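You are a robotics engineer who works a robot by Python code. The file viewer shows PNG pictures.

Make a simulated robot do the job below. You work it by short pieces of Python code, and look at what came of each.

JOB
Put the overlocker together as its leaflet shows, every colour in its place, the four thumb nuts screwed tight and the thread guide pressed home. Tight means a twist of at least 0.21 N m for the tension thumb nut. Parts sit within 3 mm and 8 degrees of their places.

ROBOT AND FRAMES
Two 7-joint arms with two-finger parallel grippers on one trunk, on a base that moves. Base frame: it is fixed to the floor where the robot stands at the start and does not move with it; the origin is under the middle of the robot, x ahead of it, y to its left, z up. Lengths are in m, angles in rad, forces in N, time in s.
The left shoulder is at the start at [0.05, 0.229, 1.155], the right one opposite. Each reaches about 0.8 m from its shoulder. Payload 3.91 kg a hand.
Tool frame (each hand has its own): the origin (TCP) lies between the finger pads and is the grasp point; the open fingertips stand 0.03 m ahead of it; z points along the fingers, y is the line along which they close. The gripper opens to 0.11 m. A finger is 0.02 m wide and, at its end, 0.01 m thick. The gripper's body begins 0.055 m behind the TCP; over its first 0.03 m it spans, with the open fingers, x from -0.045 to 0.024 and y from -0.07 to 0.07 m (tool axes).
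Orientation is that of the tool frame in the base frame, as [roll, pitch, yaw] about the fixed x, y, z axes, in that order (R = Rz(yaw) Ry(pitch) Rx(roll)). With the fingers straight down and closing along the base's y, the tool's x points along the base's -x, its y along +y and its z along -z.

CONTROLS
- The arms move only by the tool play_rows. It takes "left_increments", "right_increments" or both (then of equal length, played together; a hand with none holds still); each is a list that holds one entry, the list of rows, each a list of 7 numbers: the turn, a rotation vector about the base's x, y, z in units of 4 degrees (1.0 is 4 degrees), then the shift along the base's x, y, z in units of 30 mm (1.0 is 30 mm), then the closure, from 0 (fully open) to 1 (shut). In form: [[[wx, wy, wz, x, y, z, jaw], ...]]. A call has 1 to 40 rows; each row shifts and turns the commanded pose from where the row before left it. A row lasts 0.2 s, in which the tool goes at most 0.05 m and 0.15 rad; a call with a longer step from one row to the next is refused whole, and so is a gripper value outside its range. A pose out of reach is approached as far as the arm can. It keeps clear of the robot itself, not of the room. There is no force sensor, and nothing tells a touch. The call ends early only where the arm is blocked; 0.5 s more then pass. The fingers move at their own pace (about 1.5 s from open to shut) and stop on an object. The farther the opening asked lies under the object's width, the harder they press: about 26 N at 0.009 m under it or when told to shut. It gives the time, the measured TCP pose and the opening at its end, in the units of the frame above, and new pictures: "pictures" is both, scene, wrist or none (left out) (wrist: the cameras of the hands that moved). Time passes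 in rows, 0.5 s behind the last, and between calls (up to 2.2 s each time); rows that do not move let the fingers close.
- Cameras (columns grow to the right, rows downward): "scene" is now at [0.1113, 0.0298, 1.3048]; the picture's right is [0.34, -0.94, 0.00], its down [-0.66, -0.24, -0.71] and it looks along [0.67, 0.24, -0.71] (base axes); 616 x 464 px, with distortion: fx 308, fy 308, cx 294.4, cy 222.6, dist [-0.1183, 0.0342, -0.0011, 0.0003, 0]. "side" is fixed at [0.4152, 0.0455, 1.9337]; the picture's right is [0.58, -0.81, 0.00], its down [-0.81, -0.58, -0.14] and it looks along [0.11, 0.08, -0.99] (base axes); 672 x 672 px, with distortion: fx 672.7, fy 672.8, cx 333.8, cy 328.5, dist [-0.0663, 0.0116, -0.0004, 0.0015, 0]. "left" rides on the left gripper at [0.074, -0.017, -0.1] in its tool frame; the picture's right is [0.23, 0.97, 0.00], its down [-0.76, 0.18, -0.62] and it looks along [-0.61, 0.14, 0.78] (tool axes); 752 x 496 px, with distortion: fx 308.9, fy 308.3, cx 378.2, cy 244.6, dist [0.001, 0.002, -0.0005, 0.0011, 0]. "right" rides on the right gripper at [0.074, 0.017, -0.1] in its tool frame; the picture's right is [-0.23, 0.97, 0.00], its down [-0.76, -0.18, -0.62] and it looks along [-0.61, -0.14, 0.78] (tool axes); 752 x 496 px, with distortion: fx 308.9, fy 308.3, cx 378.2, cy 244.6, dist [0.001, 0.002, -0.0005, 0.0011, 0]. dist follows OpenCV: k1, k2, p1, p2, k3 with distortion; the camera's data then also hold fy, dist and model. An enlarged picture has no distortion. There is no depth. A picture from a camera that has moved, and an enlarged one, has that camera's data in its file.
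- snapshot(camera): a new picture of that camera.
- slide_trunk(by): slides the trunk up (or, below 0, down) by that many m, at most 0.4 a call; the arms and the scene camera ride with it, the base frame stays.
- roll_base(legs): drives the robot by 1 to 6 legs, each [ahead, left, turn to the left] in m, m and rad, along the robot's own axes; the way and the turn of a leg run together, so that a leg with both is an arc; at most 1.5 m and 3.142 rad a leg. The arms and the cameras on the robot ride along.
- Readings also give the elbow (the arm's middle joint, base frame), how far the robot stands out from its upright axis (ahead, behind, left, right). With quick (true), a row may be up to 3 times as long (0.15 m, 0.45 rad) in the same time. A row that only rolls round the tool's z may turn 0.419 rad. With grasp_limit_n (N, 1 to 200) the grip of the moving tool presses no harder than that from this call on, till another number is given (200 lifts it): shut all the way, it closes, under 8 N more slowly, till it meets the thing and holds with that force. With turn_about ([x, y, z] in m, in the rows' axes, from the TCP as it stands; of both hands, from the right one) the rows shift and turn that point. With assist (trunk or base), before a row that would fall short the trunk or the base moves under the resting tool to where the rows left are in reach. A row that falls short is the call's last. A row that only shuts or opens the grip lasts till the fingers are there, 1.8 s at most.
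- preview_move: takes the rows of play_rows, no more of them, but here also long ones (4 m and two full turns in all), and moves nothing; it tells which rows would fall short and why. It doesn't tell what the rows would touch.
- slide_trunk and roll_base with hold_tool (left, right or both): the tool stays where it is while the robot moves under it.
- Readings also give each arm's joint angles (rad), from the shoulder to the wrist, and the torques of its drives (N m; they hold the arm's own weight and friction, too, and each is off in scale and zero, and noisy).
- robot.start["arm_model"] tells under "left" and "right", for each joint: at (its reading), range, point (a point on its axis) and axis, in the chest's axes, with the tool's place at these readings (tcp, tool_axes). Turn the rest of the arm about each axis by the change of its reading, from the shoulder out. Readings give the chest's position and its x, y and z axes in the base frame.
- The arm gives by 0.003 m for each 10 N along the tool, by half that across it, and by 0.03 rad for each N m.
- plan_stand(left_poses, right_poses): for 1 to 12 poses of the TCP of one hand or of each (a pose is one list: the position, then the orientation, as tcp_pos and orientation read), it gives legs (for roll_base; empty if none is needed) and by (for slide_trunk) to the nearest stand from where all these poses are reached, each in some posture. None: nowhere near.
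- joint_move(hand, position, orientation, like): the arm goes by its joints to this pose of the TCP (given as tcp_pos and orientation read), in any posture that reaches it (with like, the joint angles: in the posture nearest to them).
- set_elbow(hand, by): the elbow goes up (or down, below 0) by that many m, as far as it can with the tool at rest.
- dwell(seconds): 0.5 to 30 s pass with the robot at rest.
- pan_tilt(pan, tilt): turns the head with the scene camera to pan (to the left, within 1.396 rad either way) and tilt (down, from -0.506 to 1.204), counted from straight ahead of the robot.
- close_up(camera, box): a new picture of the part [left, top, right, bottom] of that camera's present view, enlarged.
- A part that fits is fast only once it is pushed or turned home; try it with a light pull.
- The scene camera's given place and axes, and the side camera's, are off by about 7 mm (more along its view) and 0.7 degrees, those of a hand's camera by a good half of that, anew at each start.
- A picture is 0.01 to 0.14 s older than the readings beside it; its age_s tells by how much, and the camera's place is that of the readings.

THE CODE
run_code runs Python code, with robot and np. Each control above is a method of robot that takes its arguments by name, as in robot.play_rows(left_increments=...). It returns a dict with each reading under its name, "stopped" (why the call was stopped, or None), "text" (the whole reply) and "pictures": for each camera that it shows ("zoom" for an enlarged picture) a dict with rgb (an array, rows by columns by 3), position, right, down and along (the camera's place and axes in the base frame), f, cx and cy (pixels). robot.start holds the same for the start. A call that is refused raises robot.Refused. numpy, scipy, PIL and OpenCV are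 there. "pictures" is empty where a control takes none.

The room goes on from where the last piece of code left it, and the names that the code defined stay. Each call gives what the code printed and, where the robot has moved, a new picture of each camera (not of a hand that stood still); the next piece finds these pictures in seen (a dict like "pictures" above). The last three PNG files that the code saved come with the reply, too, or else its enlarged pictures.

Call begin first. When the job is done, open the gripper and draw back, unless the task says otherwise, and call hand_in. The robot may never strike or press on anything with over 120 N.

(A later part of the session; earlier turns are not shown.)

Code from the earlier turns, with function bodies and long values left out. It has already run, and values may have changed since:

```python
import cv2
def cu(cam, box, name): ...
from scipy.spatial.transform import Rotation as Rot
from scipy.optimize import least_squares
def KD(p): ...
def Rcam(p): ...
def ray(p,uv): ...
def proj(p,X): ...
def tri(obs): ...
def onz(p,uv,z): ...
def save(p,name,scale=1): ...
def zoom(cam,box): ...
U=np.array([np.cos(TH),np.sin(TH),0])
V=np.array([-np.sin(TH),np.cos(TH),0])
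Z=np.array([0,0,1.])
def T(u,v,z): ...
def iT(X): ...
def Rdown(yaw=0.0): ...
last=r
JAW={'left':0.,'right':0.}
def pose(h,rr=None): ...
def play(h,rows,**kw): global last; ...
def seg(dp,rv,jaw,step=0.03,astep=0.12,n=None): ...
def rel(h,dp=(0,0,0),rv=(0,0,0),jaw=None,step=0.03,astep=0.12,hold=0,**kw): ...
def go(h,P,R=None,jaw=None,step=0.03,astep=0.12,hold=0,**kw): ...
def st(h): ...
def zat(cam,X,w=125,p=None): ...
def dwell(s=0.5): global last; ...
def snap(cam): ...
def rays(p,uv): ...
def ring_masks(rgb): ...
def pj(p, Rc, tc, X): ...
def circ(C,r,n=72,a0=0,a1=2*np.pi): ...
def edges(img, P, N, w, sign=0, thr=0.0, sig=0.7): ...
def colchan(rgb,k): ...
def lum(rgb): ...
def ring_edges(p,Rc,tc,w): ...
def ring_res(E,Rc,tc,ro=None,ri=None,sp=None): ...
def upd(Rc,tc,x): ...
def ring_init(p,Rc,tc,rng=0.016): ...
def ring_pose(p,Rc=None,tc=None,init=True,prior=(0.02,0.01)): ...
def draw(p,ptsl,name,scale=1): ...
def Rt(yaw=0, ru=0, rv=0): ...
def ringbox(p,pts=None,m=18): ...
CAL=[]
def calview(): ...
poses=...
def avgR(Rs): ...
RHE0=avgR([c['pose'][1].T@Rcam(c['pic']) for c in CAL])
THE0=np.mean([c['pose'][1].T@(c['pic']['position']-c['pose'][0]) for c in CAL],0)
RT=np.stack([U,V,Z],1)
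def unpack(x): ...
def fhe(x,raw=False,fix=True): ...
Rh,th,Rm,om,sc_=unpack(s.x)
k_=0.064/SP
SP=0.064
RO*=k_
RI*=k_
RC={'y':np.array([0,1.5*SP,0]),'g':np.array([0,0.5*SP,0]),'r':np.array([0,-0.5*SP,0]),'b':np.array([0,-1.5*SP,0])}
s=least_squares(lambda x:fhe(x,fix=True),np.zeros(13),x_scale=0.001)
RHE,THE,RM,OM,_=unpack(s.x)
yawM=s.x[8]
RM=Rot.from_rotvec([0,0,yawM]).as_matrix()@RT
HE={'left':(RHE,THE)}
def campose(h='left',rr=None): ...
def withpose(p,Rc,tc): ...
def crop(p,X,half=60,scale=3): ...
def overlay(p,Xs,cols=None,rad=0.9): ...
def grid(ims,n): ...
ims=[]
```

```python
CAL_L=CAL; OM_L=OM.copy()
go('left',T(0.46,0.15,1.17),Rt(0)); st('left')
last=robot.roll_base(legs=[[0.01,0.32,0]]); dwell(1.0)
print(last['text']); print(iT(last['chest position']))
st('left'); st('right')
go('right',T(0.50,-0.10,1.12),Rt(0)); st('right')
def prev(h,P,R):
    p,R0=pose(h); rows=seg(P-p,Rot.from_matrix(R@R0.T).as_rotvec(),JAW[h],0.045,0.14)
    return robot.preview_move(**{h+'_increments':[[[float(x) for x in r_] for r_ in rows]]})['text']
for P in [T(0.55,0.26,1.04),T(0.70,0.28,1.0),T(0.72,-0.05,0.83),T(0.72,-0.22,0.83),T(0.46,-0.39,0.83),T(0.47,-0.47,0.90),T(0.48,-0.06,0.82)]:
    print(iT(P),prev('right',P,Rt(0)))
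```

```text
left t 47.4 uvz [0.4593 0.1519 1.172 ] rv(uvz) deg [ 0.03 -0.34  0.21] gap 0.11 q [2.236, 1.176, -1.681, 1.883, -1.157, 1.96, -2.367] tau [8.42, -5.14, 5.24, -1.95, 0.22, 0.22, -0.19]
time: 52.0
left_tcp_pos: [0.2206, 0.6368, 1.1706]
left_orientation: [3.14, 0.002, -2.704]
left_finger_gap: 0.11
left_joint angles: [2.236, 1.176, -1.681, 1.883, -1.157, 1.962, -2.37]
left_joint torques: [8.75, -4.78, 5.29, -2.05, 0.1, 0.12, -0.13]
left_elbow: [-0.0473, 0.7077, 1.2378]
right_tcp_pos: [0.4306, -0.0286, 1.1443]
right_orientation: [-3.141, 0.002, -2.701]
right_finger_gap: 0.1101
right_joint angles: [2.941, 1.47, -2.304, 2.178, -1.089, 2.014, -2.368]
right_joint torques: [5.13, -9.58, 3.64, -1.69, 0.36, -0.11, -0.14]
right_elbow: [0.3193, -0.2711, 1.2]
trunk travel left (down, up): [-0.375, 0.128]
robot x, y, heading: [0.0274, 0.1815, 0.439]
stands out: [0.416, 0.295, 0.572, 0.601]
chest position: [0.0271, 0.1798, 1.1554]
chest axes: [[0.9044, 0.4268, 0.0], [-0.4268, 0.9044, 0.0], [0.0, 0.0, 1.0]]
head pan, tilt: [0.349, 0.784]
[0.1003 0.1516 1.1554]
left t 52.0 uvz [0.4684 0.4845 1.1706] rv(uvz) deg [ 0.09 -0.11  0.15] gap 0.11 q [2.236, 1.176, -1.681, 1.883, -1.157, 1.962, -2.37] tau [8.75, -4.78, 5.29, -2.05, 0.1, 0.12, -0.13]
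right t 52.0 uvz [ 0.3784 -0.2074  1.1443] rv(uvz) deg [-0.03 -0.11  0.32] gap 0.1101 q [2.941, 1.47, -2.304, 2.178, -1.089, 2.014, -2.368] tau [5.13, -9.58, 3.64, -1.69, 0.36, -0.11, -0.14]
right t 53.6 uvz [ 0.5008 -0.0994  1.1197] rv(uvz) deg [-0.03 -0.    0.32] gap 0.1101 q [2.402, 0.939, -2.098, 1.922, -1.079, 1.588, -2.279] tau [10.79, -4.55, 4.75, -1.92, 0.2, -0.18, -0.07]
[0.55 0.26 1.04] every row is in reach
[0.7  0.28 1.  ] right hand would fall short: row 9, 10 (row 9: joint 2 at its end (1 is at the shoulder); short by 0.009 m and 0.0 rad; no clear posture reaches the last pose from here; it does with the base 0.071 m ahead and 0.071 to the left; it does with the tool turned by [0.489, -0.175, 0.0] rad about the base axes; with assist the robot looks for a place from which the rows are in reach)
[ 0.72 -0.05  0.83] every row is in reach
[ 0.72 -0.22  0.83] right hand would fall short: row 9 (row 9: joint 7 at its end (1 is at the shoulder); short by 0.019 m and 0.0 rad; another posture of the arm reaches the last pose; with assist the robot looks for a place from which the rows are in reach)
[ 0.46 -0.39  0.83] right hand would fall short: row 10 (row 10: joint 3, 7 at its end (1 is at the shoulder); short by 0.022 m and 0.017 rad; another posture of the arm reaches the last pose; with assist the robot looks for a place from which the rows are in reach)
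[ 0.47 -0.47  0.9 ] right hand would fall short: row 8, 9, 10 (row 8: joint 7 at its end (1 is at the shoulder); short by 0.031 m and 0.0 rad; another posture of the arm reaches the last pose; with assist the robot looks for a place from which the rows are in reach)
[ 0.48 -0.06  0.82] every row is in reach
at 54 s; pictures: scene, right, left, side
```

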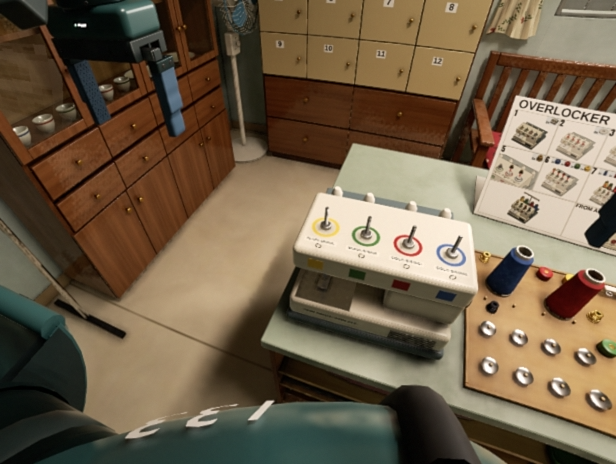

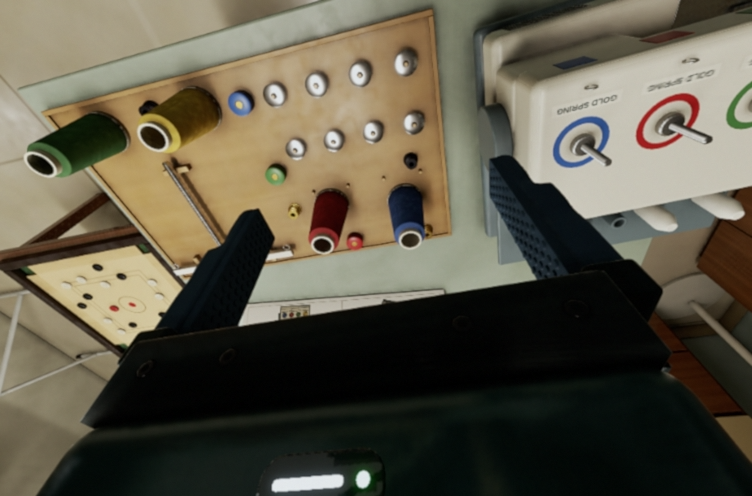

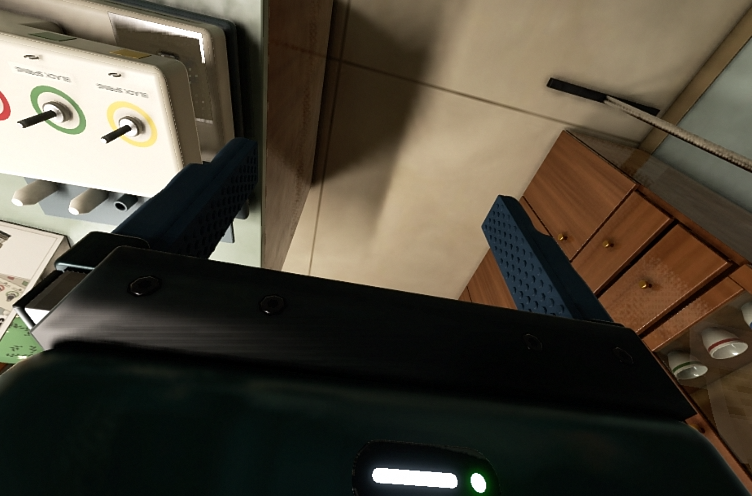

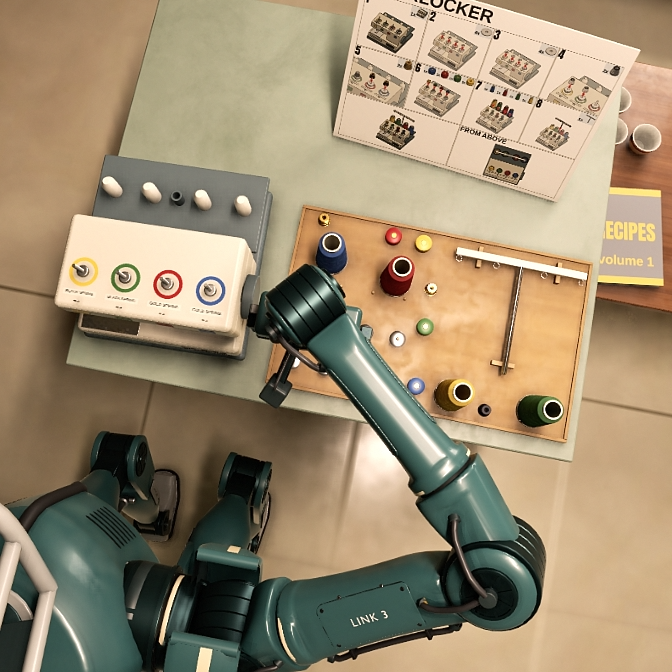

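```python
last=robot.pan_tilt(pan=-0.15,tilt=0.80)
CAL=[]
def calview(h='right'):
    dwell(0.5)
    p=snap(h); z=zoom(h,ringbox(p))
    Rc,tc,E,res=ring_pose(z)
    CAL.append(dict(pic=z,Rc=Rc,tc=tc,E=E,pose=pose(h),q=last[h+'_joint angles'],chest=(last['chest position'],last['chest axes'])))
    print(len(CAL),'tc',tc,'n',len(res),'sd',res.std().round(3),'q7',last[h+'_joint angles'][6],'d',iT(z['position']-(OM+RM@tc)),np.degrees(Rot.from_matrix(RM@Rc@Rcam(z).T).as_rotvec()).round(2))
poses=[(0.54,0.16,1.09,0,0,0),(0.52,0.20,1.08,0,0,0),(0.52,0.11,1.12,0,0,0),(0.55,0.16,1.09,0,0,-15),(0.50,0.16,1.10,0,0,12),(0.53,0.14,1.11,0,15,0),(0.53,0.18,1.10,0,-18,0),
(0.53,0.16,1.11,-40,0,0),(0.55,0.17,1.13,-85,0,0),(0.55,0.17,1.11,-130,0,0),(0.57,0.16,1.10,-180,0,0),(0.56,0.15,1.11,-225,0,0),(0.55,0.15,1.12,-150,-10,0),(0.54,0.18,1.10,-60,0,0),(0.54,0.16,1.10,30,0,0),(0.54,0.16,1.08,0,0,0)]
for u,v,zz,yw,ru,rv in poses:
    go('right',T(u,v,zz),Rt(yw,ru,rv),astep=0.14); calview()
ims=[cv2.resize(c['pic']['rgb'],(376,248)) for c in CAL]
save(grid(ims,4),'a.png')
```

```text
1 tc [-0.0849  0.0226  0.2284] n 479 sd 0.067 q7 -1.976 d [ 0.0015 -0.003  -0.0025] [-0.09  0.05 -0.03]
2 tc [-0.1095  0.0621  0.2156] n 451 sd 0.083 q7 -1.88 d [ 0.0003 -0.0028 -0.0027] [-0.02  0.05  0.01]
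3 tc [-0.1069 -0.0272  0.2578] n 525 sd 0.078 q7 -2.002 d [ 0.0002 -0.0043 -0.0022] [-0.04  0.17 -0.07]
4 tc [-0.1015  0.0224  0.2037] n 477 sd 0.075 q7 -1.81 d [ 0.0009 -0.0034 -0.0013] [-0.01  0.13 -0.05]
5 tc [-0.1066  0.0211  0.2509] n 431 sd 0.075 q7 -1.969 d [ 0.0003 -0.0017 -0.0036] [-0.01  0.13  0.01]
6 tc [-0.0978 -0.0231  0.2474] n 508 sd 0.072 q7 -2.009 d [ 0.0004 -0.002  -0.0026] [-0.09  0.2  -0.14]
7 tc [-0.0964  0.0752  0.2256] n 526 sd 0.077 q7 -1.965 d [-0.     -0.0039 -0.0005] [ 0.03  0.12 -0.02]
8 tc [-0.0655  0.0626  0.2457] n 490 sd 0.094 q7 -1.333 d [-0.0013 -0.0028 -0.0028] [-0.04  0.02 -0.06]
9 tc [0.0124 0.0867 0.2667] n 464 sd 0.08 q7 -0.698 d [-0.0035 -0.0026 -0.0028] [-0.05 -0.17 -0.  ]
10 tc [0.0637 0.0497 0.2476] n 462 sd 0.079 q7 0.072 d [-0.0024  0.0016 -0.002 ] [ 0.08 -0.18  0.02]
11 tc [ 0.0915 -0.0256  0.2375] n 409 sd 0.082 q7 0.935 d [-0.0012  0.0048 -0.0026] [ 0.1  -0.13 -0.16]
12 tc [ 0.0416 -0.0814  0.2454] n 374 sd 0.102 q7 1.709 d [ 0.003   0.0037 -0.0009] [ 0.01 -0.12 -0.02]
13 tc [0.0705 0.0235 0.252 ] n 513 sd 0.073 q7 0.564 d [-0.0025  0.0008 -0.0011] [ 0.04 -0.12  0.02]
14 tc [-0.0291  0.0943  0.2363] n 456 sd 0.093 q7 -0.846 d [-0.0018 -0.0029 -0.0024] [-0.12 -0.09  0.03]
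15 tc [-0.0883 -0.0188  0.2377] n 490 sd 0.074 q7 -2.374 d [ 0.0019 -0.0036 -0.0026] [-0.03  0.21 -0.01]
16 tc [-0.088   0.0215  0.2147] n 431 sd 0.068 q7 -1.838 d [ 0.0002 -0.0026 -0.0017] [-0.04  0.07 -0.03]
at 89 s; pictures: scene, right, side, a.png
```

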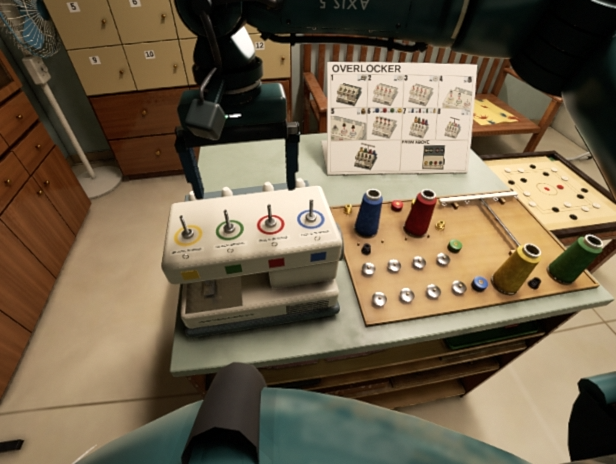

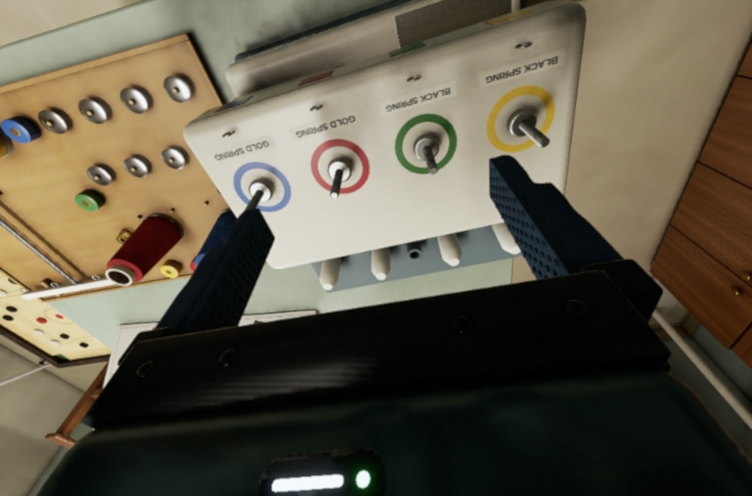

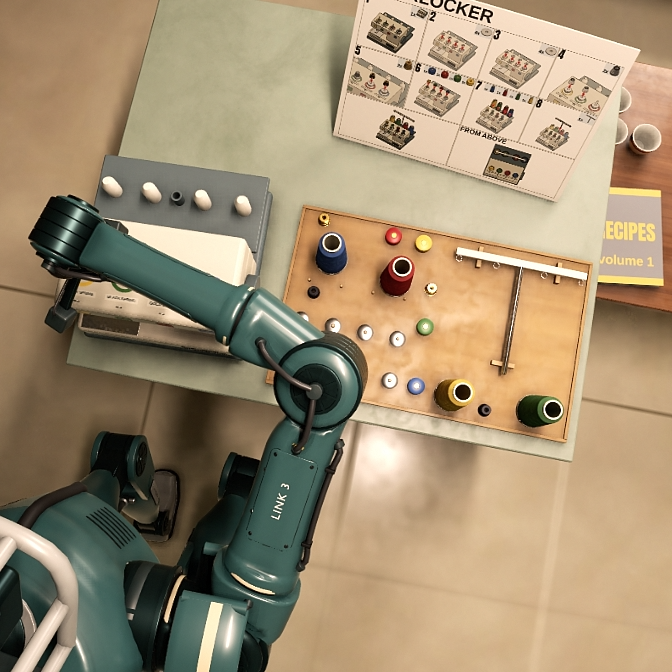

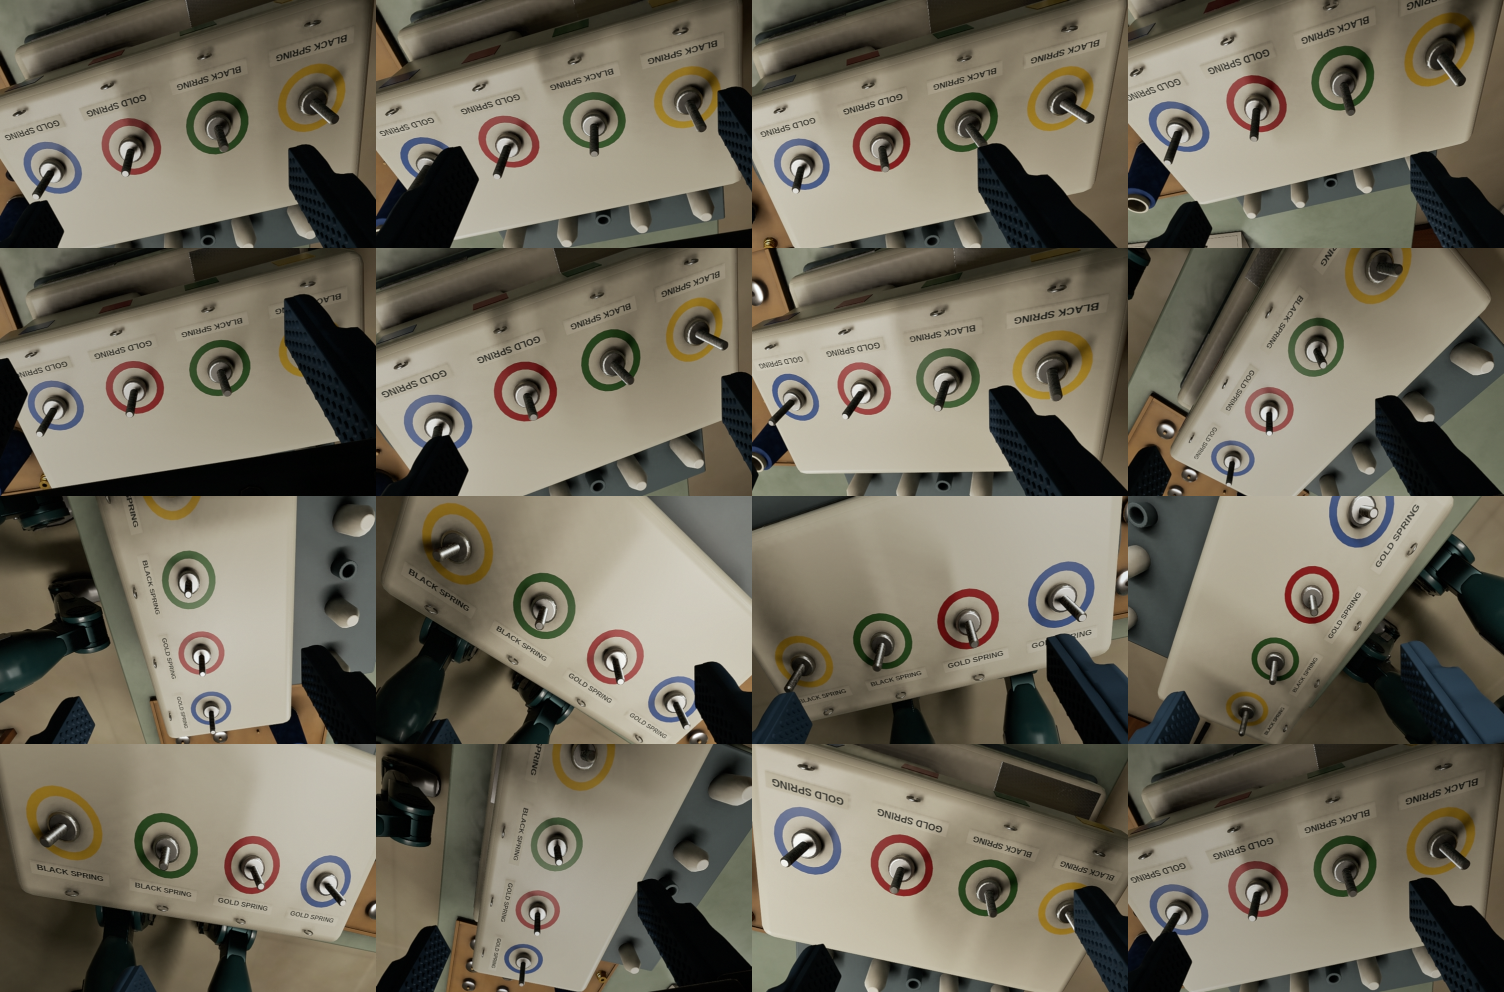

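```python
RHE0=avgR([c['pose'][1].T@Rcam(c['pic']) for c in CAL]); THE0=np.mean([c['pose'][1].T@(c['pic']['position']-c['pose'][0]) for c in CAL],0)
print('nominal',THE0)
for fix in (False,True):
    s=least_squares(lambda x:fhe(x,fix=fix),np.zeros(13),x_scale=0.001)
    cov=np.linalg.inv(s.jac.T@s.jac); print('x',s.x); print('sd',np.sqrt(np.diag(cov))); print(s.cost)
print(fhe(s.x,True).round(2))
RHE,THE,_,OM,_=unpack(s.x); print(THE,iT(OM)); yawM=s.x[8]; RM=Rot.from_rotvec([0,0,yawM]).as_matrix()@RT
HE['right']=(RHE,THE); CAL_R=CAL
print([ (k,j,round(float(np.median(np.concatenate([ring_res([e],c['Rc'],c['tc']) for c in CAL for e in c['E'] if e[0]==k and e[1]==j]))),3)) for k in 'ygrb' for j in (0,1)])
def cpic(p,h='right'):
    Rc,tc=campose(h); return withpose(p,Rc,tc)
def wz(box,h='right'): return cpic(zoom(h,box),h)
go('right',T(0.52,-0.14,1.09),Rt(0))
go('right',T(0.50,-0.15,0.97),Rt(0)); dwell(); st('right')
TV=[wz([180,0,580,264])]; save(TV[0],'a.png',2)
```

```text
nominal [ 0.0742  0.0172 -0.1002]
x [-0.0008  0.0017  0.0021  0.0009  0.0036 -0.0024  0.0007  0.0006  0.0323  0.0065 -0.0061  0.0103  0.0022]
sd [0.0006 0.0006 0.0031 0.0007 0.0004 0.0015 0.0005 0.0005 0.0031 0.0002 0.0002 0.0018 0.0076]
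21.71411313408262
x [-0.0008  0.0017  0.0021  0.0007  0.0036 -0.0022  0.0007  0.0006  0.0323  0.0065 -0.0061  0.0107  0.    ]
sd [0.0006 0.0006 0.0031 0.0002 0.0004 0.0014 0.0005 0.0005 0.0031 0.0002 0.0002 0.0014 0.    ]
21.754538498614536
[[-1.49 -0.75 -0.98 -0.01 -0.02  0.05]
 [ 0.15 -0.27  0.66 -0.01 -0.    0.05]
 [-0.06 -0.46  0.07 -0.1   0.12 -0.16]
 [ 0.13  0.42  0.4  -0.05 -0.03 -0.08]
 [ 0.25  0.02  0.02  0.04  0.06  0.03]
 [ 0.53  0.81 -0.85 -0.01  0.07  0.11]
 [ 0.47  0.17 -0.63  0.12 -0.03  0.02]
 [ 0.02  0.4  -0.07 -0.03  0.04  0.02]
 [ 0.13 -0.65  0.8  -0.13 -0.01 -0.06]
 [ 0.5   0.59  0.18 -0.03 -0.17  0.07]
 [-0.1  -0.01 -0.27  0.05 -0.02  0.1 ]
 [-0.23 -1.    0.01  0.16 -0.06  0.01]
 [-0.55  0.81  0.06 -0.04 -0.08 -0.08]
 [ 0.01 -0.25  0.91 -0.19  0.    0.05]
 [ 0.23  0.36 -0.68  0.15  0.06 -0.01]
 [ 0.01 -0.2   0.36  0.01  0.06 -0.1 ]]
[ 0.0748  0.0208 -0.1024] [0.5533 0.1617 0.9657]
[('y', 0, -0.016), ('y', 1, 0.062), ('g', 0, -0.032), ('g', 1, 0.085), ('r', 0, -0.041), ('r', 1, 0.097), ('b', 0, -0.042), ('b', 1, 0.095)]
right t 93.8 uvz [ 0.5    -0.1491  0.9696] rv(uvz) deg [-0.32  0.34 -0.14] gap 0.1101 q [1.773, 1.194, -1.799, 2.03, -1.524, 1.51, -2.306] tau [10.47, -2.33, 5.18, 0.36, 0.34, -0.08, -0.15]
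at 94 s; pictures: scene, right, side, a.png
```

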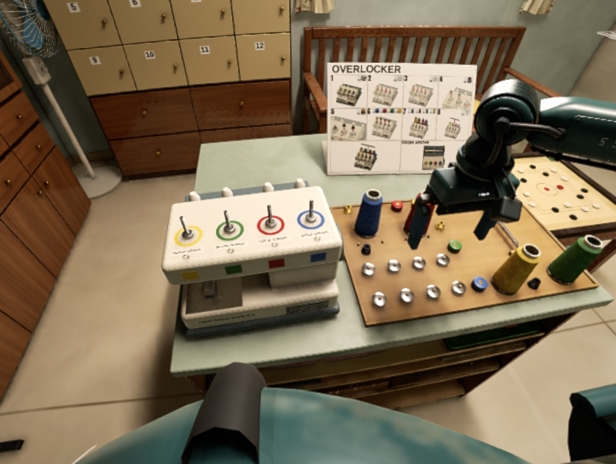

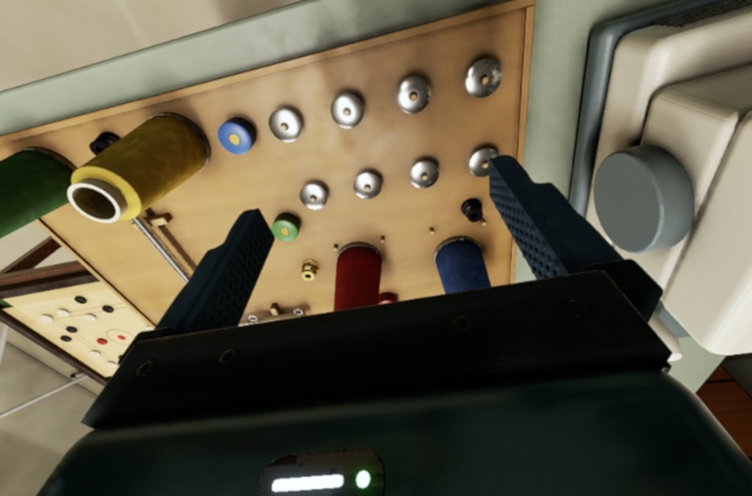

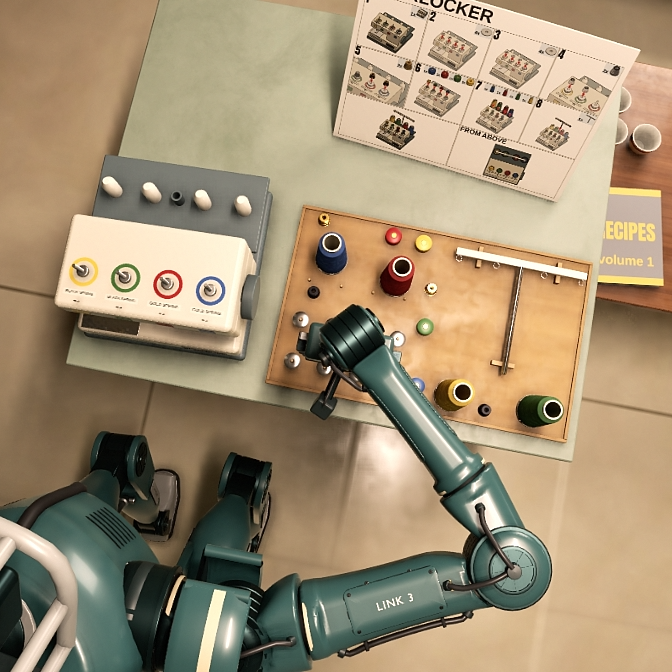

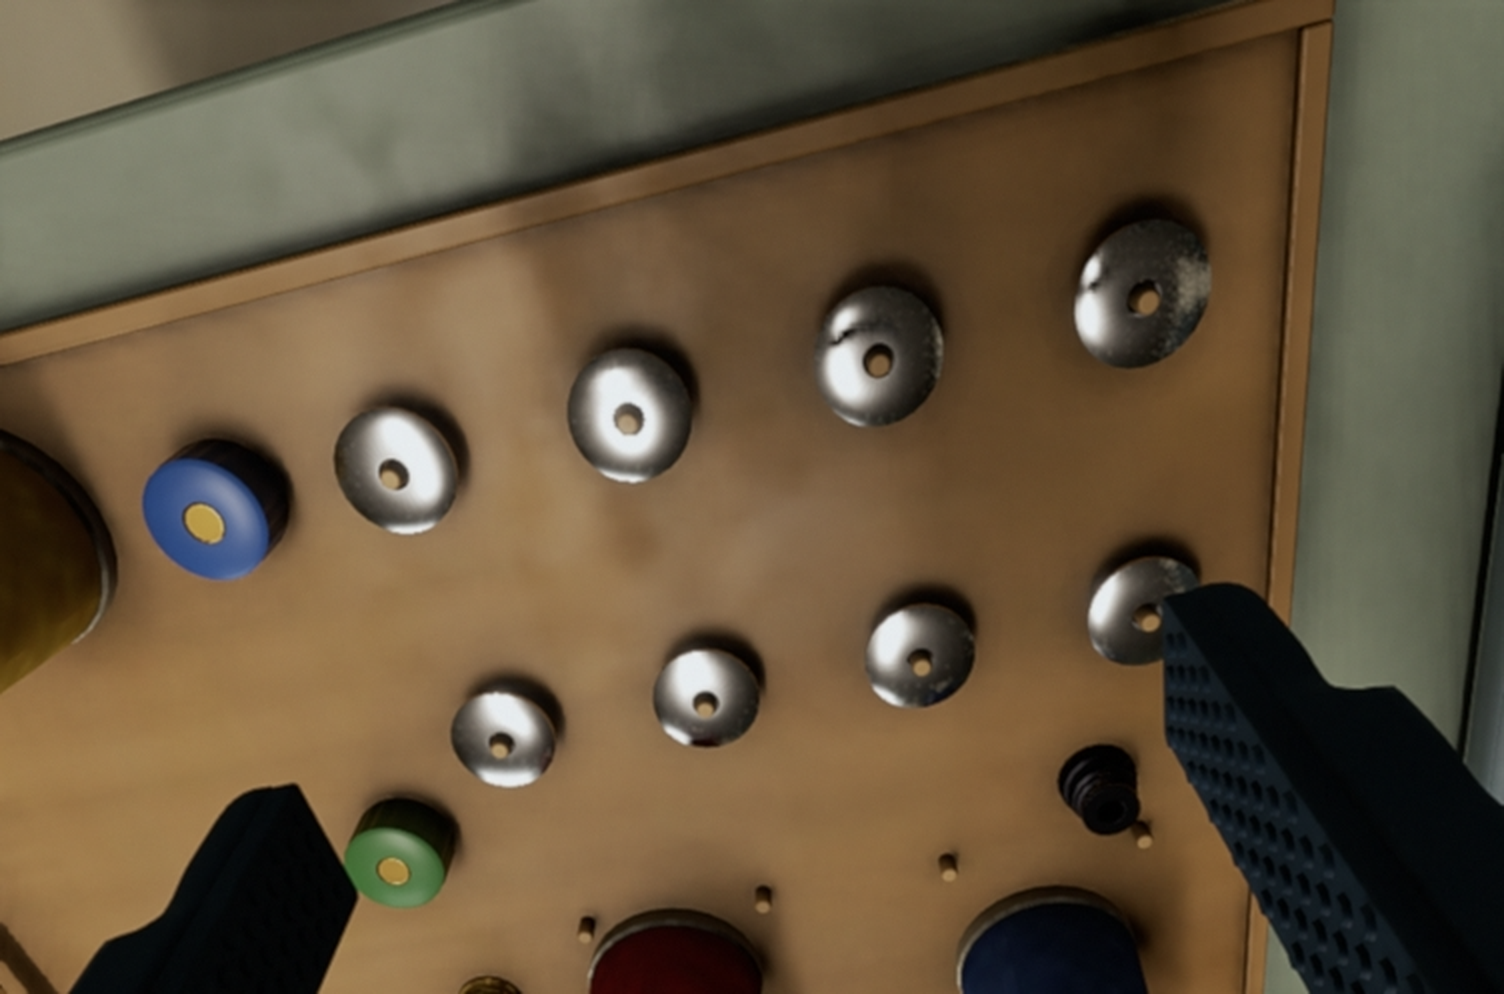

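```python
go('right',T(0.52,-0.15,0.97),Rt(-180),astep=0.14); dwell(); st('right')
TV.append(wz([180,0,580,264])); save(TV[1],'a.png',2)
go('right',T(0.46,-0.15,0.97),Rt(0),astep=0.14)
go('right',T(0.44,-0.15,0.87),Rt(0,0,-32)); dwell(); st('right')
TV.append(wz([180,30,580,294])); save(TV[2],'b.png',2)
p=cpic(snap('right'))
TV.append(cpic(zat('right',T(0.484,-0.17,0.805),125,p))); save(TV[3],'c.png',2)
```

```text
right t 99.3 uvz [ 0.5179 -0.1505  0.9714] rv(uvz) deg [  -0.18   -0.05 -179.77] gap 0.1101 q [1.841, 1.148, -1.878, 1.957, -1.489, 1.477, 0.787] tau [10.35, -2.53, 5.3, 0.17, 0.3, -0.11, -0.17]
right t 106.2 uvz [ 0.4375 -0.151   0.8694] rv(uvz) deg [  0.19 -31.74   0.19] gap 0.1101 q [1.45, 1.52, -2.053, 2.477, -2.639, 0.998, -1.831] tau [5.56, 0.19, 3.4, 2.66, -0.03, -0.19, -0.17]
at 106 s; pictures: scene, right, side, a.png, b.png, c.png
```

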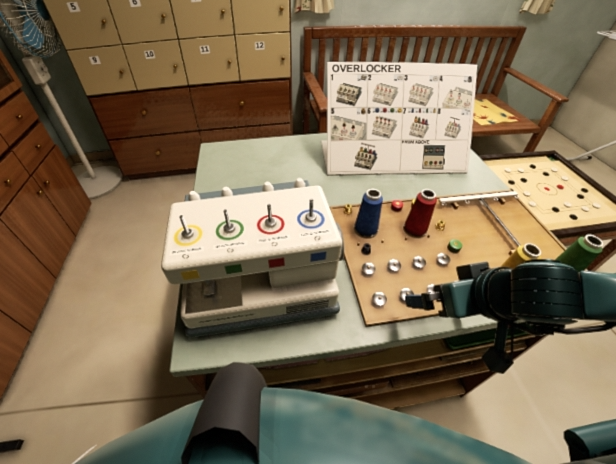

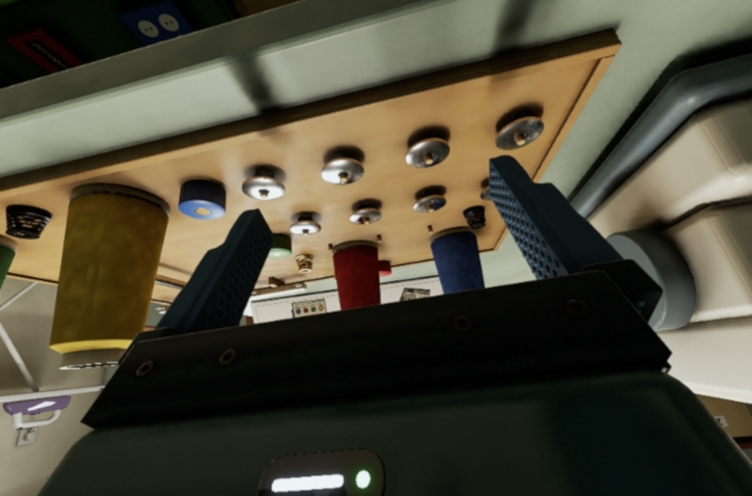

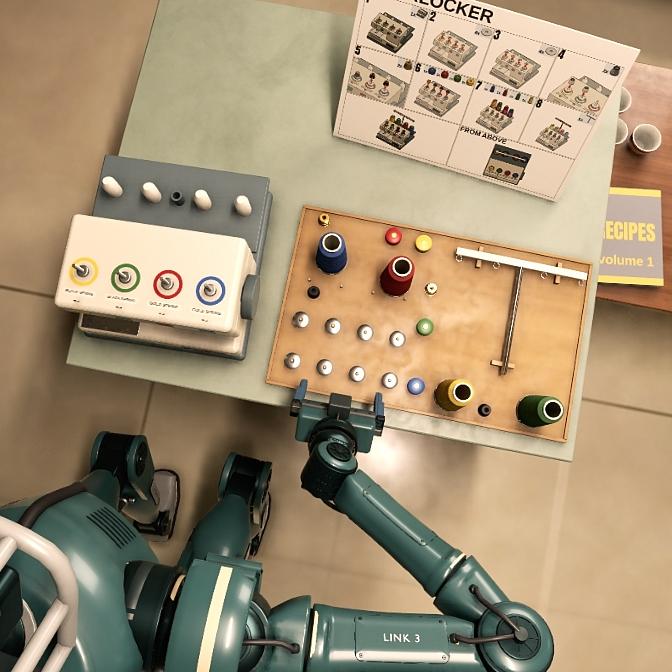

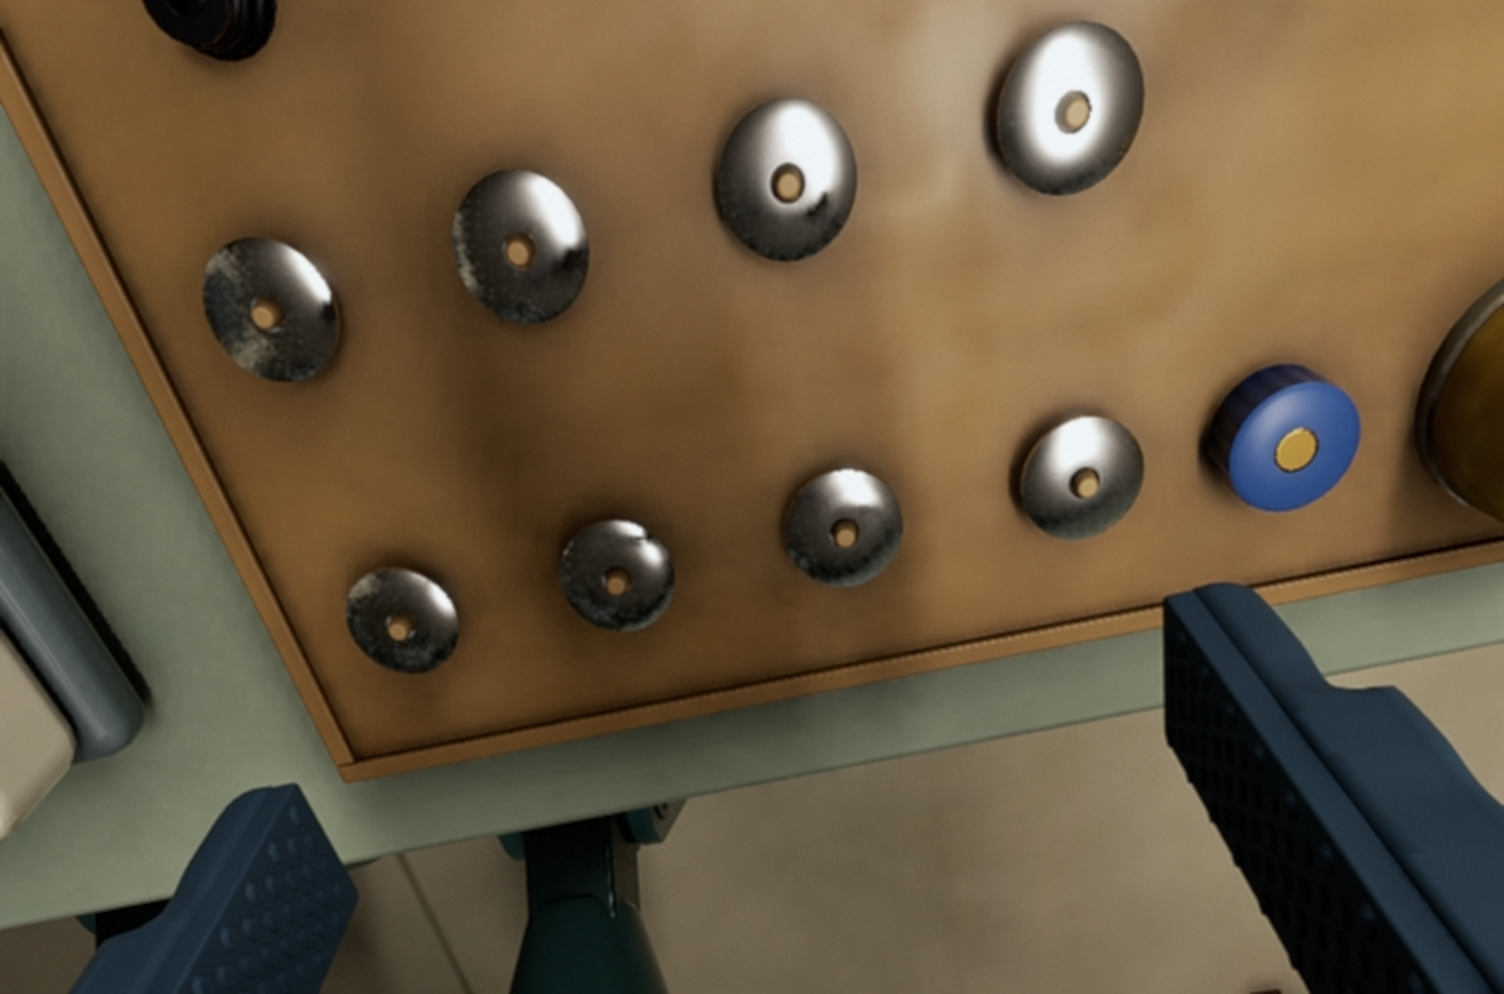

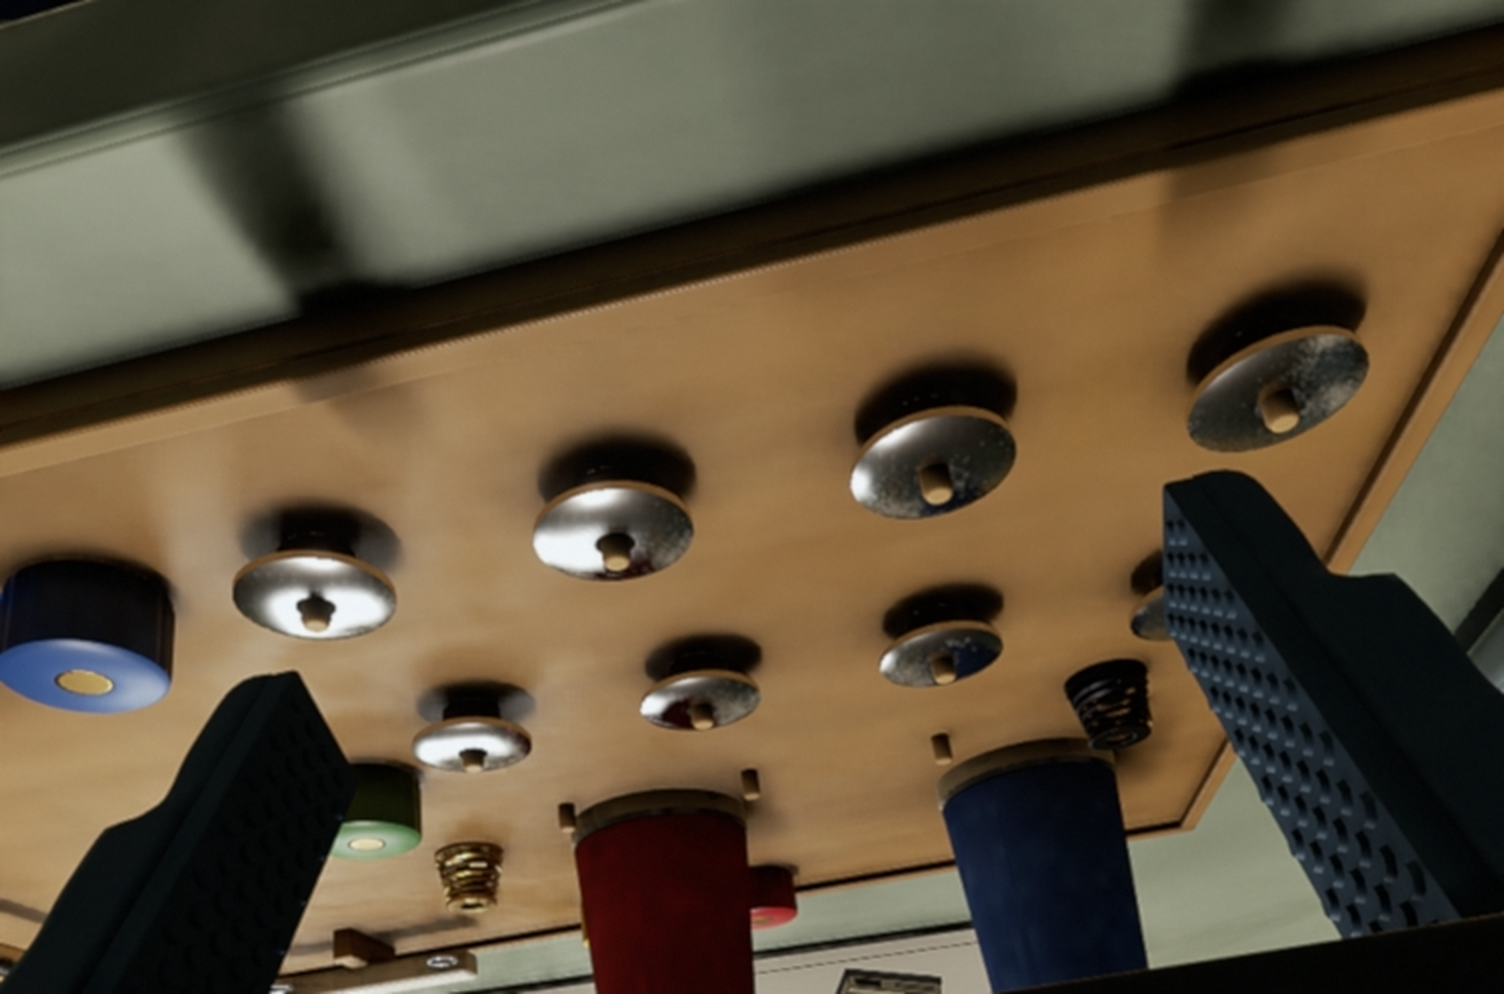

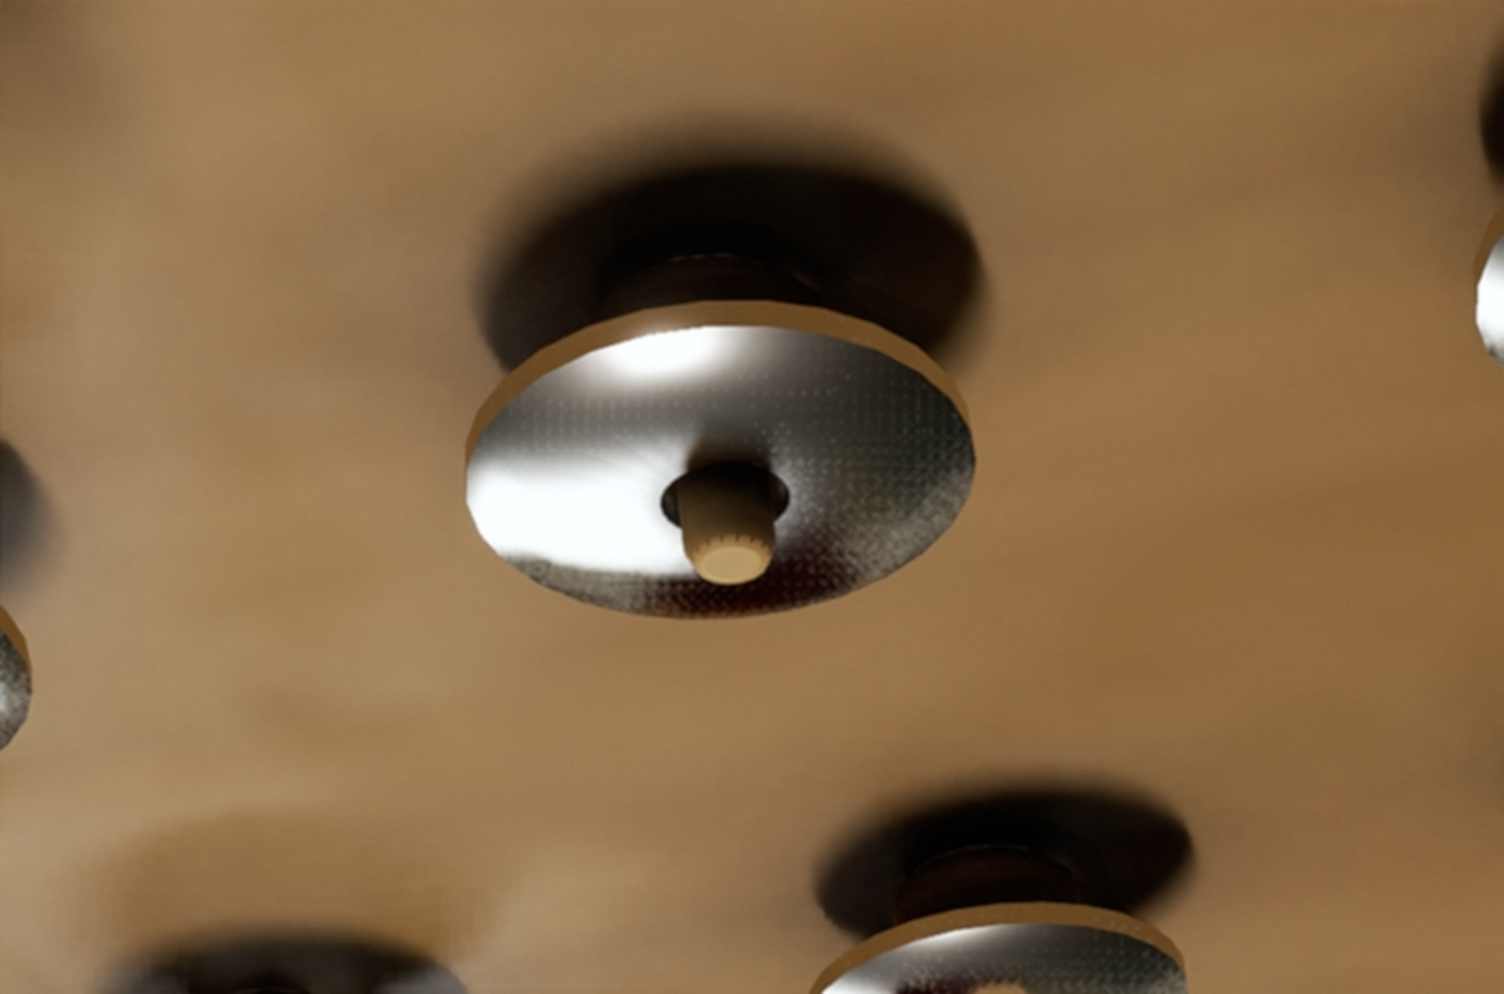

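```python
def h2(uv,s=2): return ((uv[0]+0.5)/s-0.5,(uv[1]+0.5)/s-0.5)
A=[(1143,301),(878,362),(628,421),(391,477),(1148,619),(921,664),(705,706),(499,747)]
B=[(398,629),(617,583),(846,536),(1087,484),(264,316),(518,252),(788,185),(1075,113)]
C=[(1283,420),(938,494),(617,562),(316,623),None,(945,676),(703,722),(473,766)]
PEG=[]
for a,b,c in zip(A,B,C):
    obs=[(TV[0],h2(a)),(TV[1],h2(b))]+([(TV[2],h2(c))] if c else [])
    X,e=tri(obs); PEG.append(X); print(iT(X),e)
X,e=tri([(TV[0],h2((204,523))),(TV[1],h2((1296,450))),(TV[2],h2((85,681)))]); print('blue nut',iT(X),e); NB=X
X,e=tri([(TV[0],h2((393,872))),(TV[2],h2((366,844)))]); print('green nut',iT(X),e)
X,e=tri([(TV[0],h2((1297,30))),(TV[1],h2((356,762)))]); print('tray inner corner',iT(X),e)
for a,c in [((949,873),(942,760)),((763,904),(752,797)),((586,935),(568,830))]:
    X,e=tri([(TV[0],h2(a)),(TV[2],h2(c))]); print('small peg',iT(X),e)
# profile of the disc from the low view
q=TV[3]; pt=onz(q,h2((730,566)),PEG[2][2])
def onaxis(p,uv,P):
    o,d=ray(p,uv); t=((P-o)[:2]@d[:2])/(d[:2]@d[:2]); return o+t*d
print('pegtop',iT(pt))
for nm,uv in [('hole centre',(725,499))]: print(nm,iT(onaxis(q,h2(uv),pt))-iT(pt))
def fitcirc(p,uvs,C0):
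    def f(x):
        return [np.linalg.norm(onz(p,uv,x[0])[:2]-C0[:2])-x[1] for uv in uvs]
    s=least_squares(f,[C0[2],0.01],x_scale=0.001); return s.x,np.array(s.fun)*1000
print('rim top',fitcirc(q,[h2(u) for u in [(720,326),(467,485),(974,460),(705,617),(560,376),(900,362),(560,590),(880,574)]],pt))
print('rim bottom',fitcirc(q,[h2(u) for u in [(720,300),(465,458),(560,349),(900,335),(970,415)]],pt))
print('hole',fitcirc(q,[h2(u) for u in [(725,463),(661,502),(789,496),(680,527),(776,520)]],pt))
print('stand base',fitcirc(q,[h2(u) for u in [(715,254),(603,305),(822,295)]],pt))
go('right',T(0.48,-0.15,1.0),Rt(0,0,-20))
go('right',T(0.70,-0.15,1.06),Rt(0,0,-45)); dwell(); st('right')
save(snap('right'),'a.png')
```

```text
[ 0.492  -0.0599  0.8027] [0.0009, 0.0009, 0.0004]
[ 0.491  -0.116   0.8029] [0.001, 0.0008, 0.0009]
[ 0.4899 -0.172   0.8032] [0.001, 0.0008, 0.0012]
[ 0.489  -0.2282  0.8028] [0.0009, 0.001, 0.0014]
[ 0.564  -0.0599  0.8004] [0.0005, 0.0005]
[ 0.5629 -0.117   0.8028] [0.0011, 0.0008, 0.001]
[ 0.5617 -0.1732  0.8028] [0.0011, 0.0009, 0.0013]
[ 0.5608 -0.2293  0.8029] [0.001, 0.001, 0.0014]
blue nut [ 0.4875 -0.2734  0.8056] [0.0006, 0.0007, 0.0012]
green nut [ 0.5889 -0.2719  0.8064] [0.001, 0.001]
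tray inner corner [ 0.4534 -0.0267  0.7901] [0.0004, 0.0004]
small peg [ 0.6328 -0.1188  0.7962] [0.001, 0.001]
small peg [ 0.6306 -0.1741  0.7975] [0.0009, 0.0009]
small peg [ 0.63   -0.2295  0.7972] [0.0011, 0.0011]
pegtop [ 0.4917 -0.1736  0.8032]
hole centre [ 0.      0.0001 -0.0044]
rim top (array([0.7977, 0.014 ]), array([ 0.183 ,  0.098 ,  0.2445,  0.023 , -0.529 ,  0.1649, -0.0394, -0.145 ]))
rim bottom (array([0.7963, 0.0142]), array([ 0.2188, -0.1179, -0.5407,  0.3153,  0.1245]))
hole (array([0.7989, 0.0036]), array([ 0.008 , -0.0955,  0.0863, -0.1087,  0.1099]))
stand base (array([0.7875, 0.0068]), array([ 0.0765, -0.3962,  0.3198]))
right t 110.3 uvz [ 0.7005 -0.1504  1.0632] rv(uvz) deg [  0.14 -44.75   0.18] gap 0.1101 q [1.686, 1.038, -1.614, 1.747, -2.063, 1.045, -2.286] tau [13.07, -1.23, 5.98, 0.55, -0.16, -0.56, -0.13]
at 110 s; pictures: scene, right, side, a.png
```

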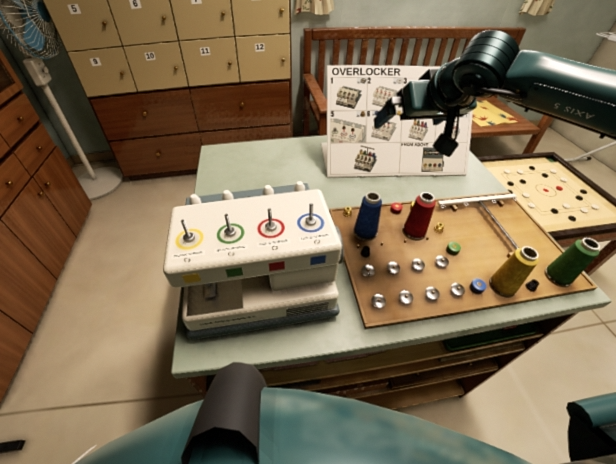

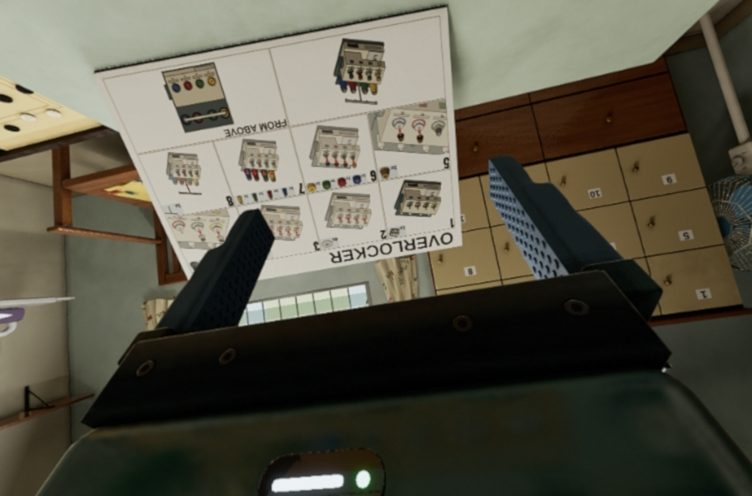

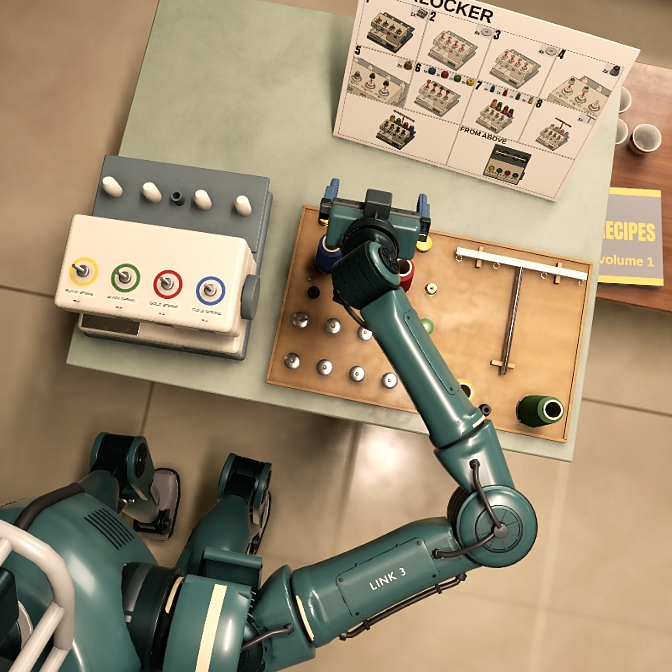

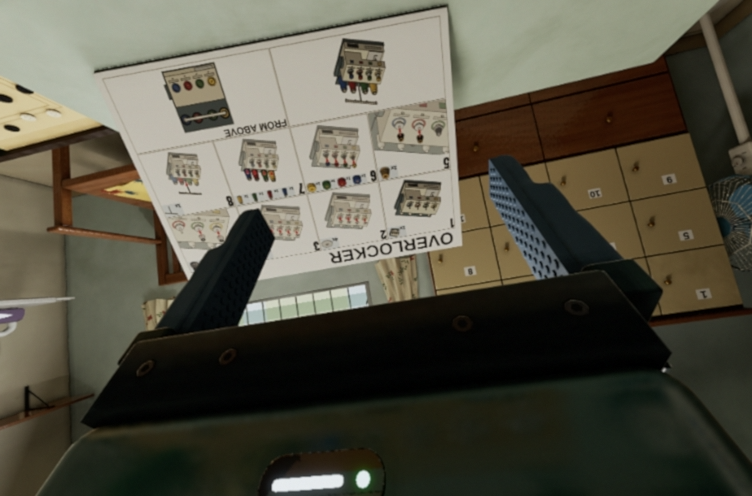

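```python
go('right',T(0.80,-0.24,1.10),Rt(0,0,-48)); dwell(); st('right')
p=snap('right'); save(p,'a.png')
z1=zoom('right',[350,130,475,213]); z2=zoom('right',[250,150,375,233])
save(z1['rgb'][::-1,::-1],'b.png',1.5); save(z2['rgb'][::-1,::-1],'c.png',1.5)
```

```text
right t 112.2 uvz [ 0.8015 -0.2366  1.1013] rv(uvz) deg [ -0.   -48.3   -0.06] gap 0.1101 q [1.686, 0.867, -1.529, 1.134, -1.82, 0.911, -2.793] tau [15.6, -1.28, 5.13, 1.01, 0.06, -0.79, -0.09]
at 112 s; pictures: scene, right, side, a.png, b.png, c.png
```

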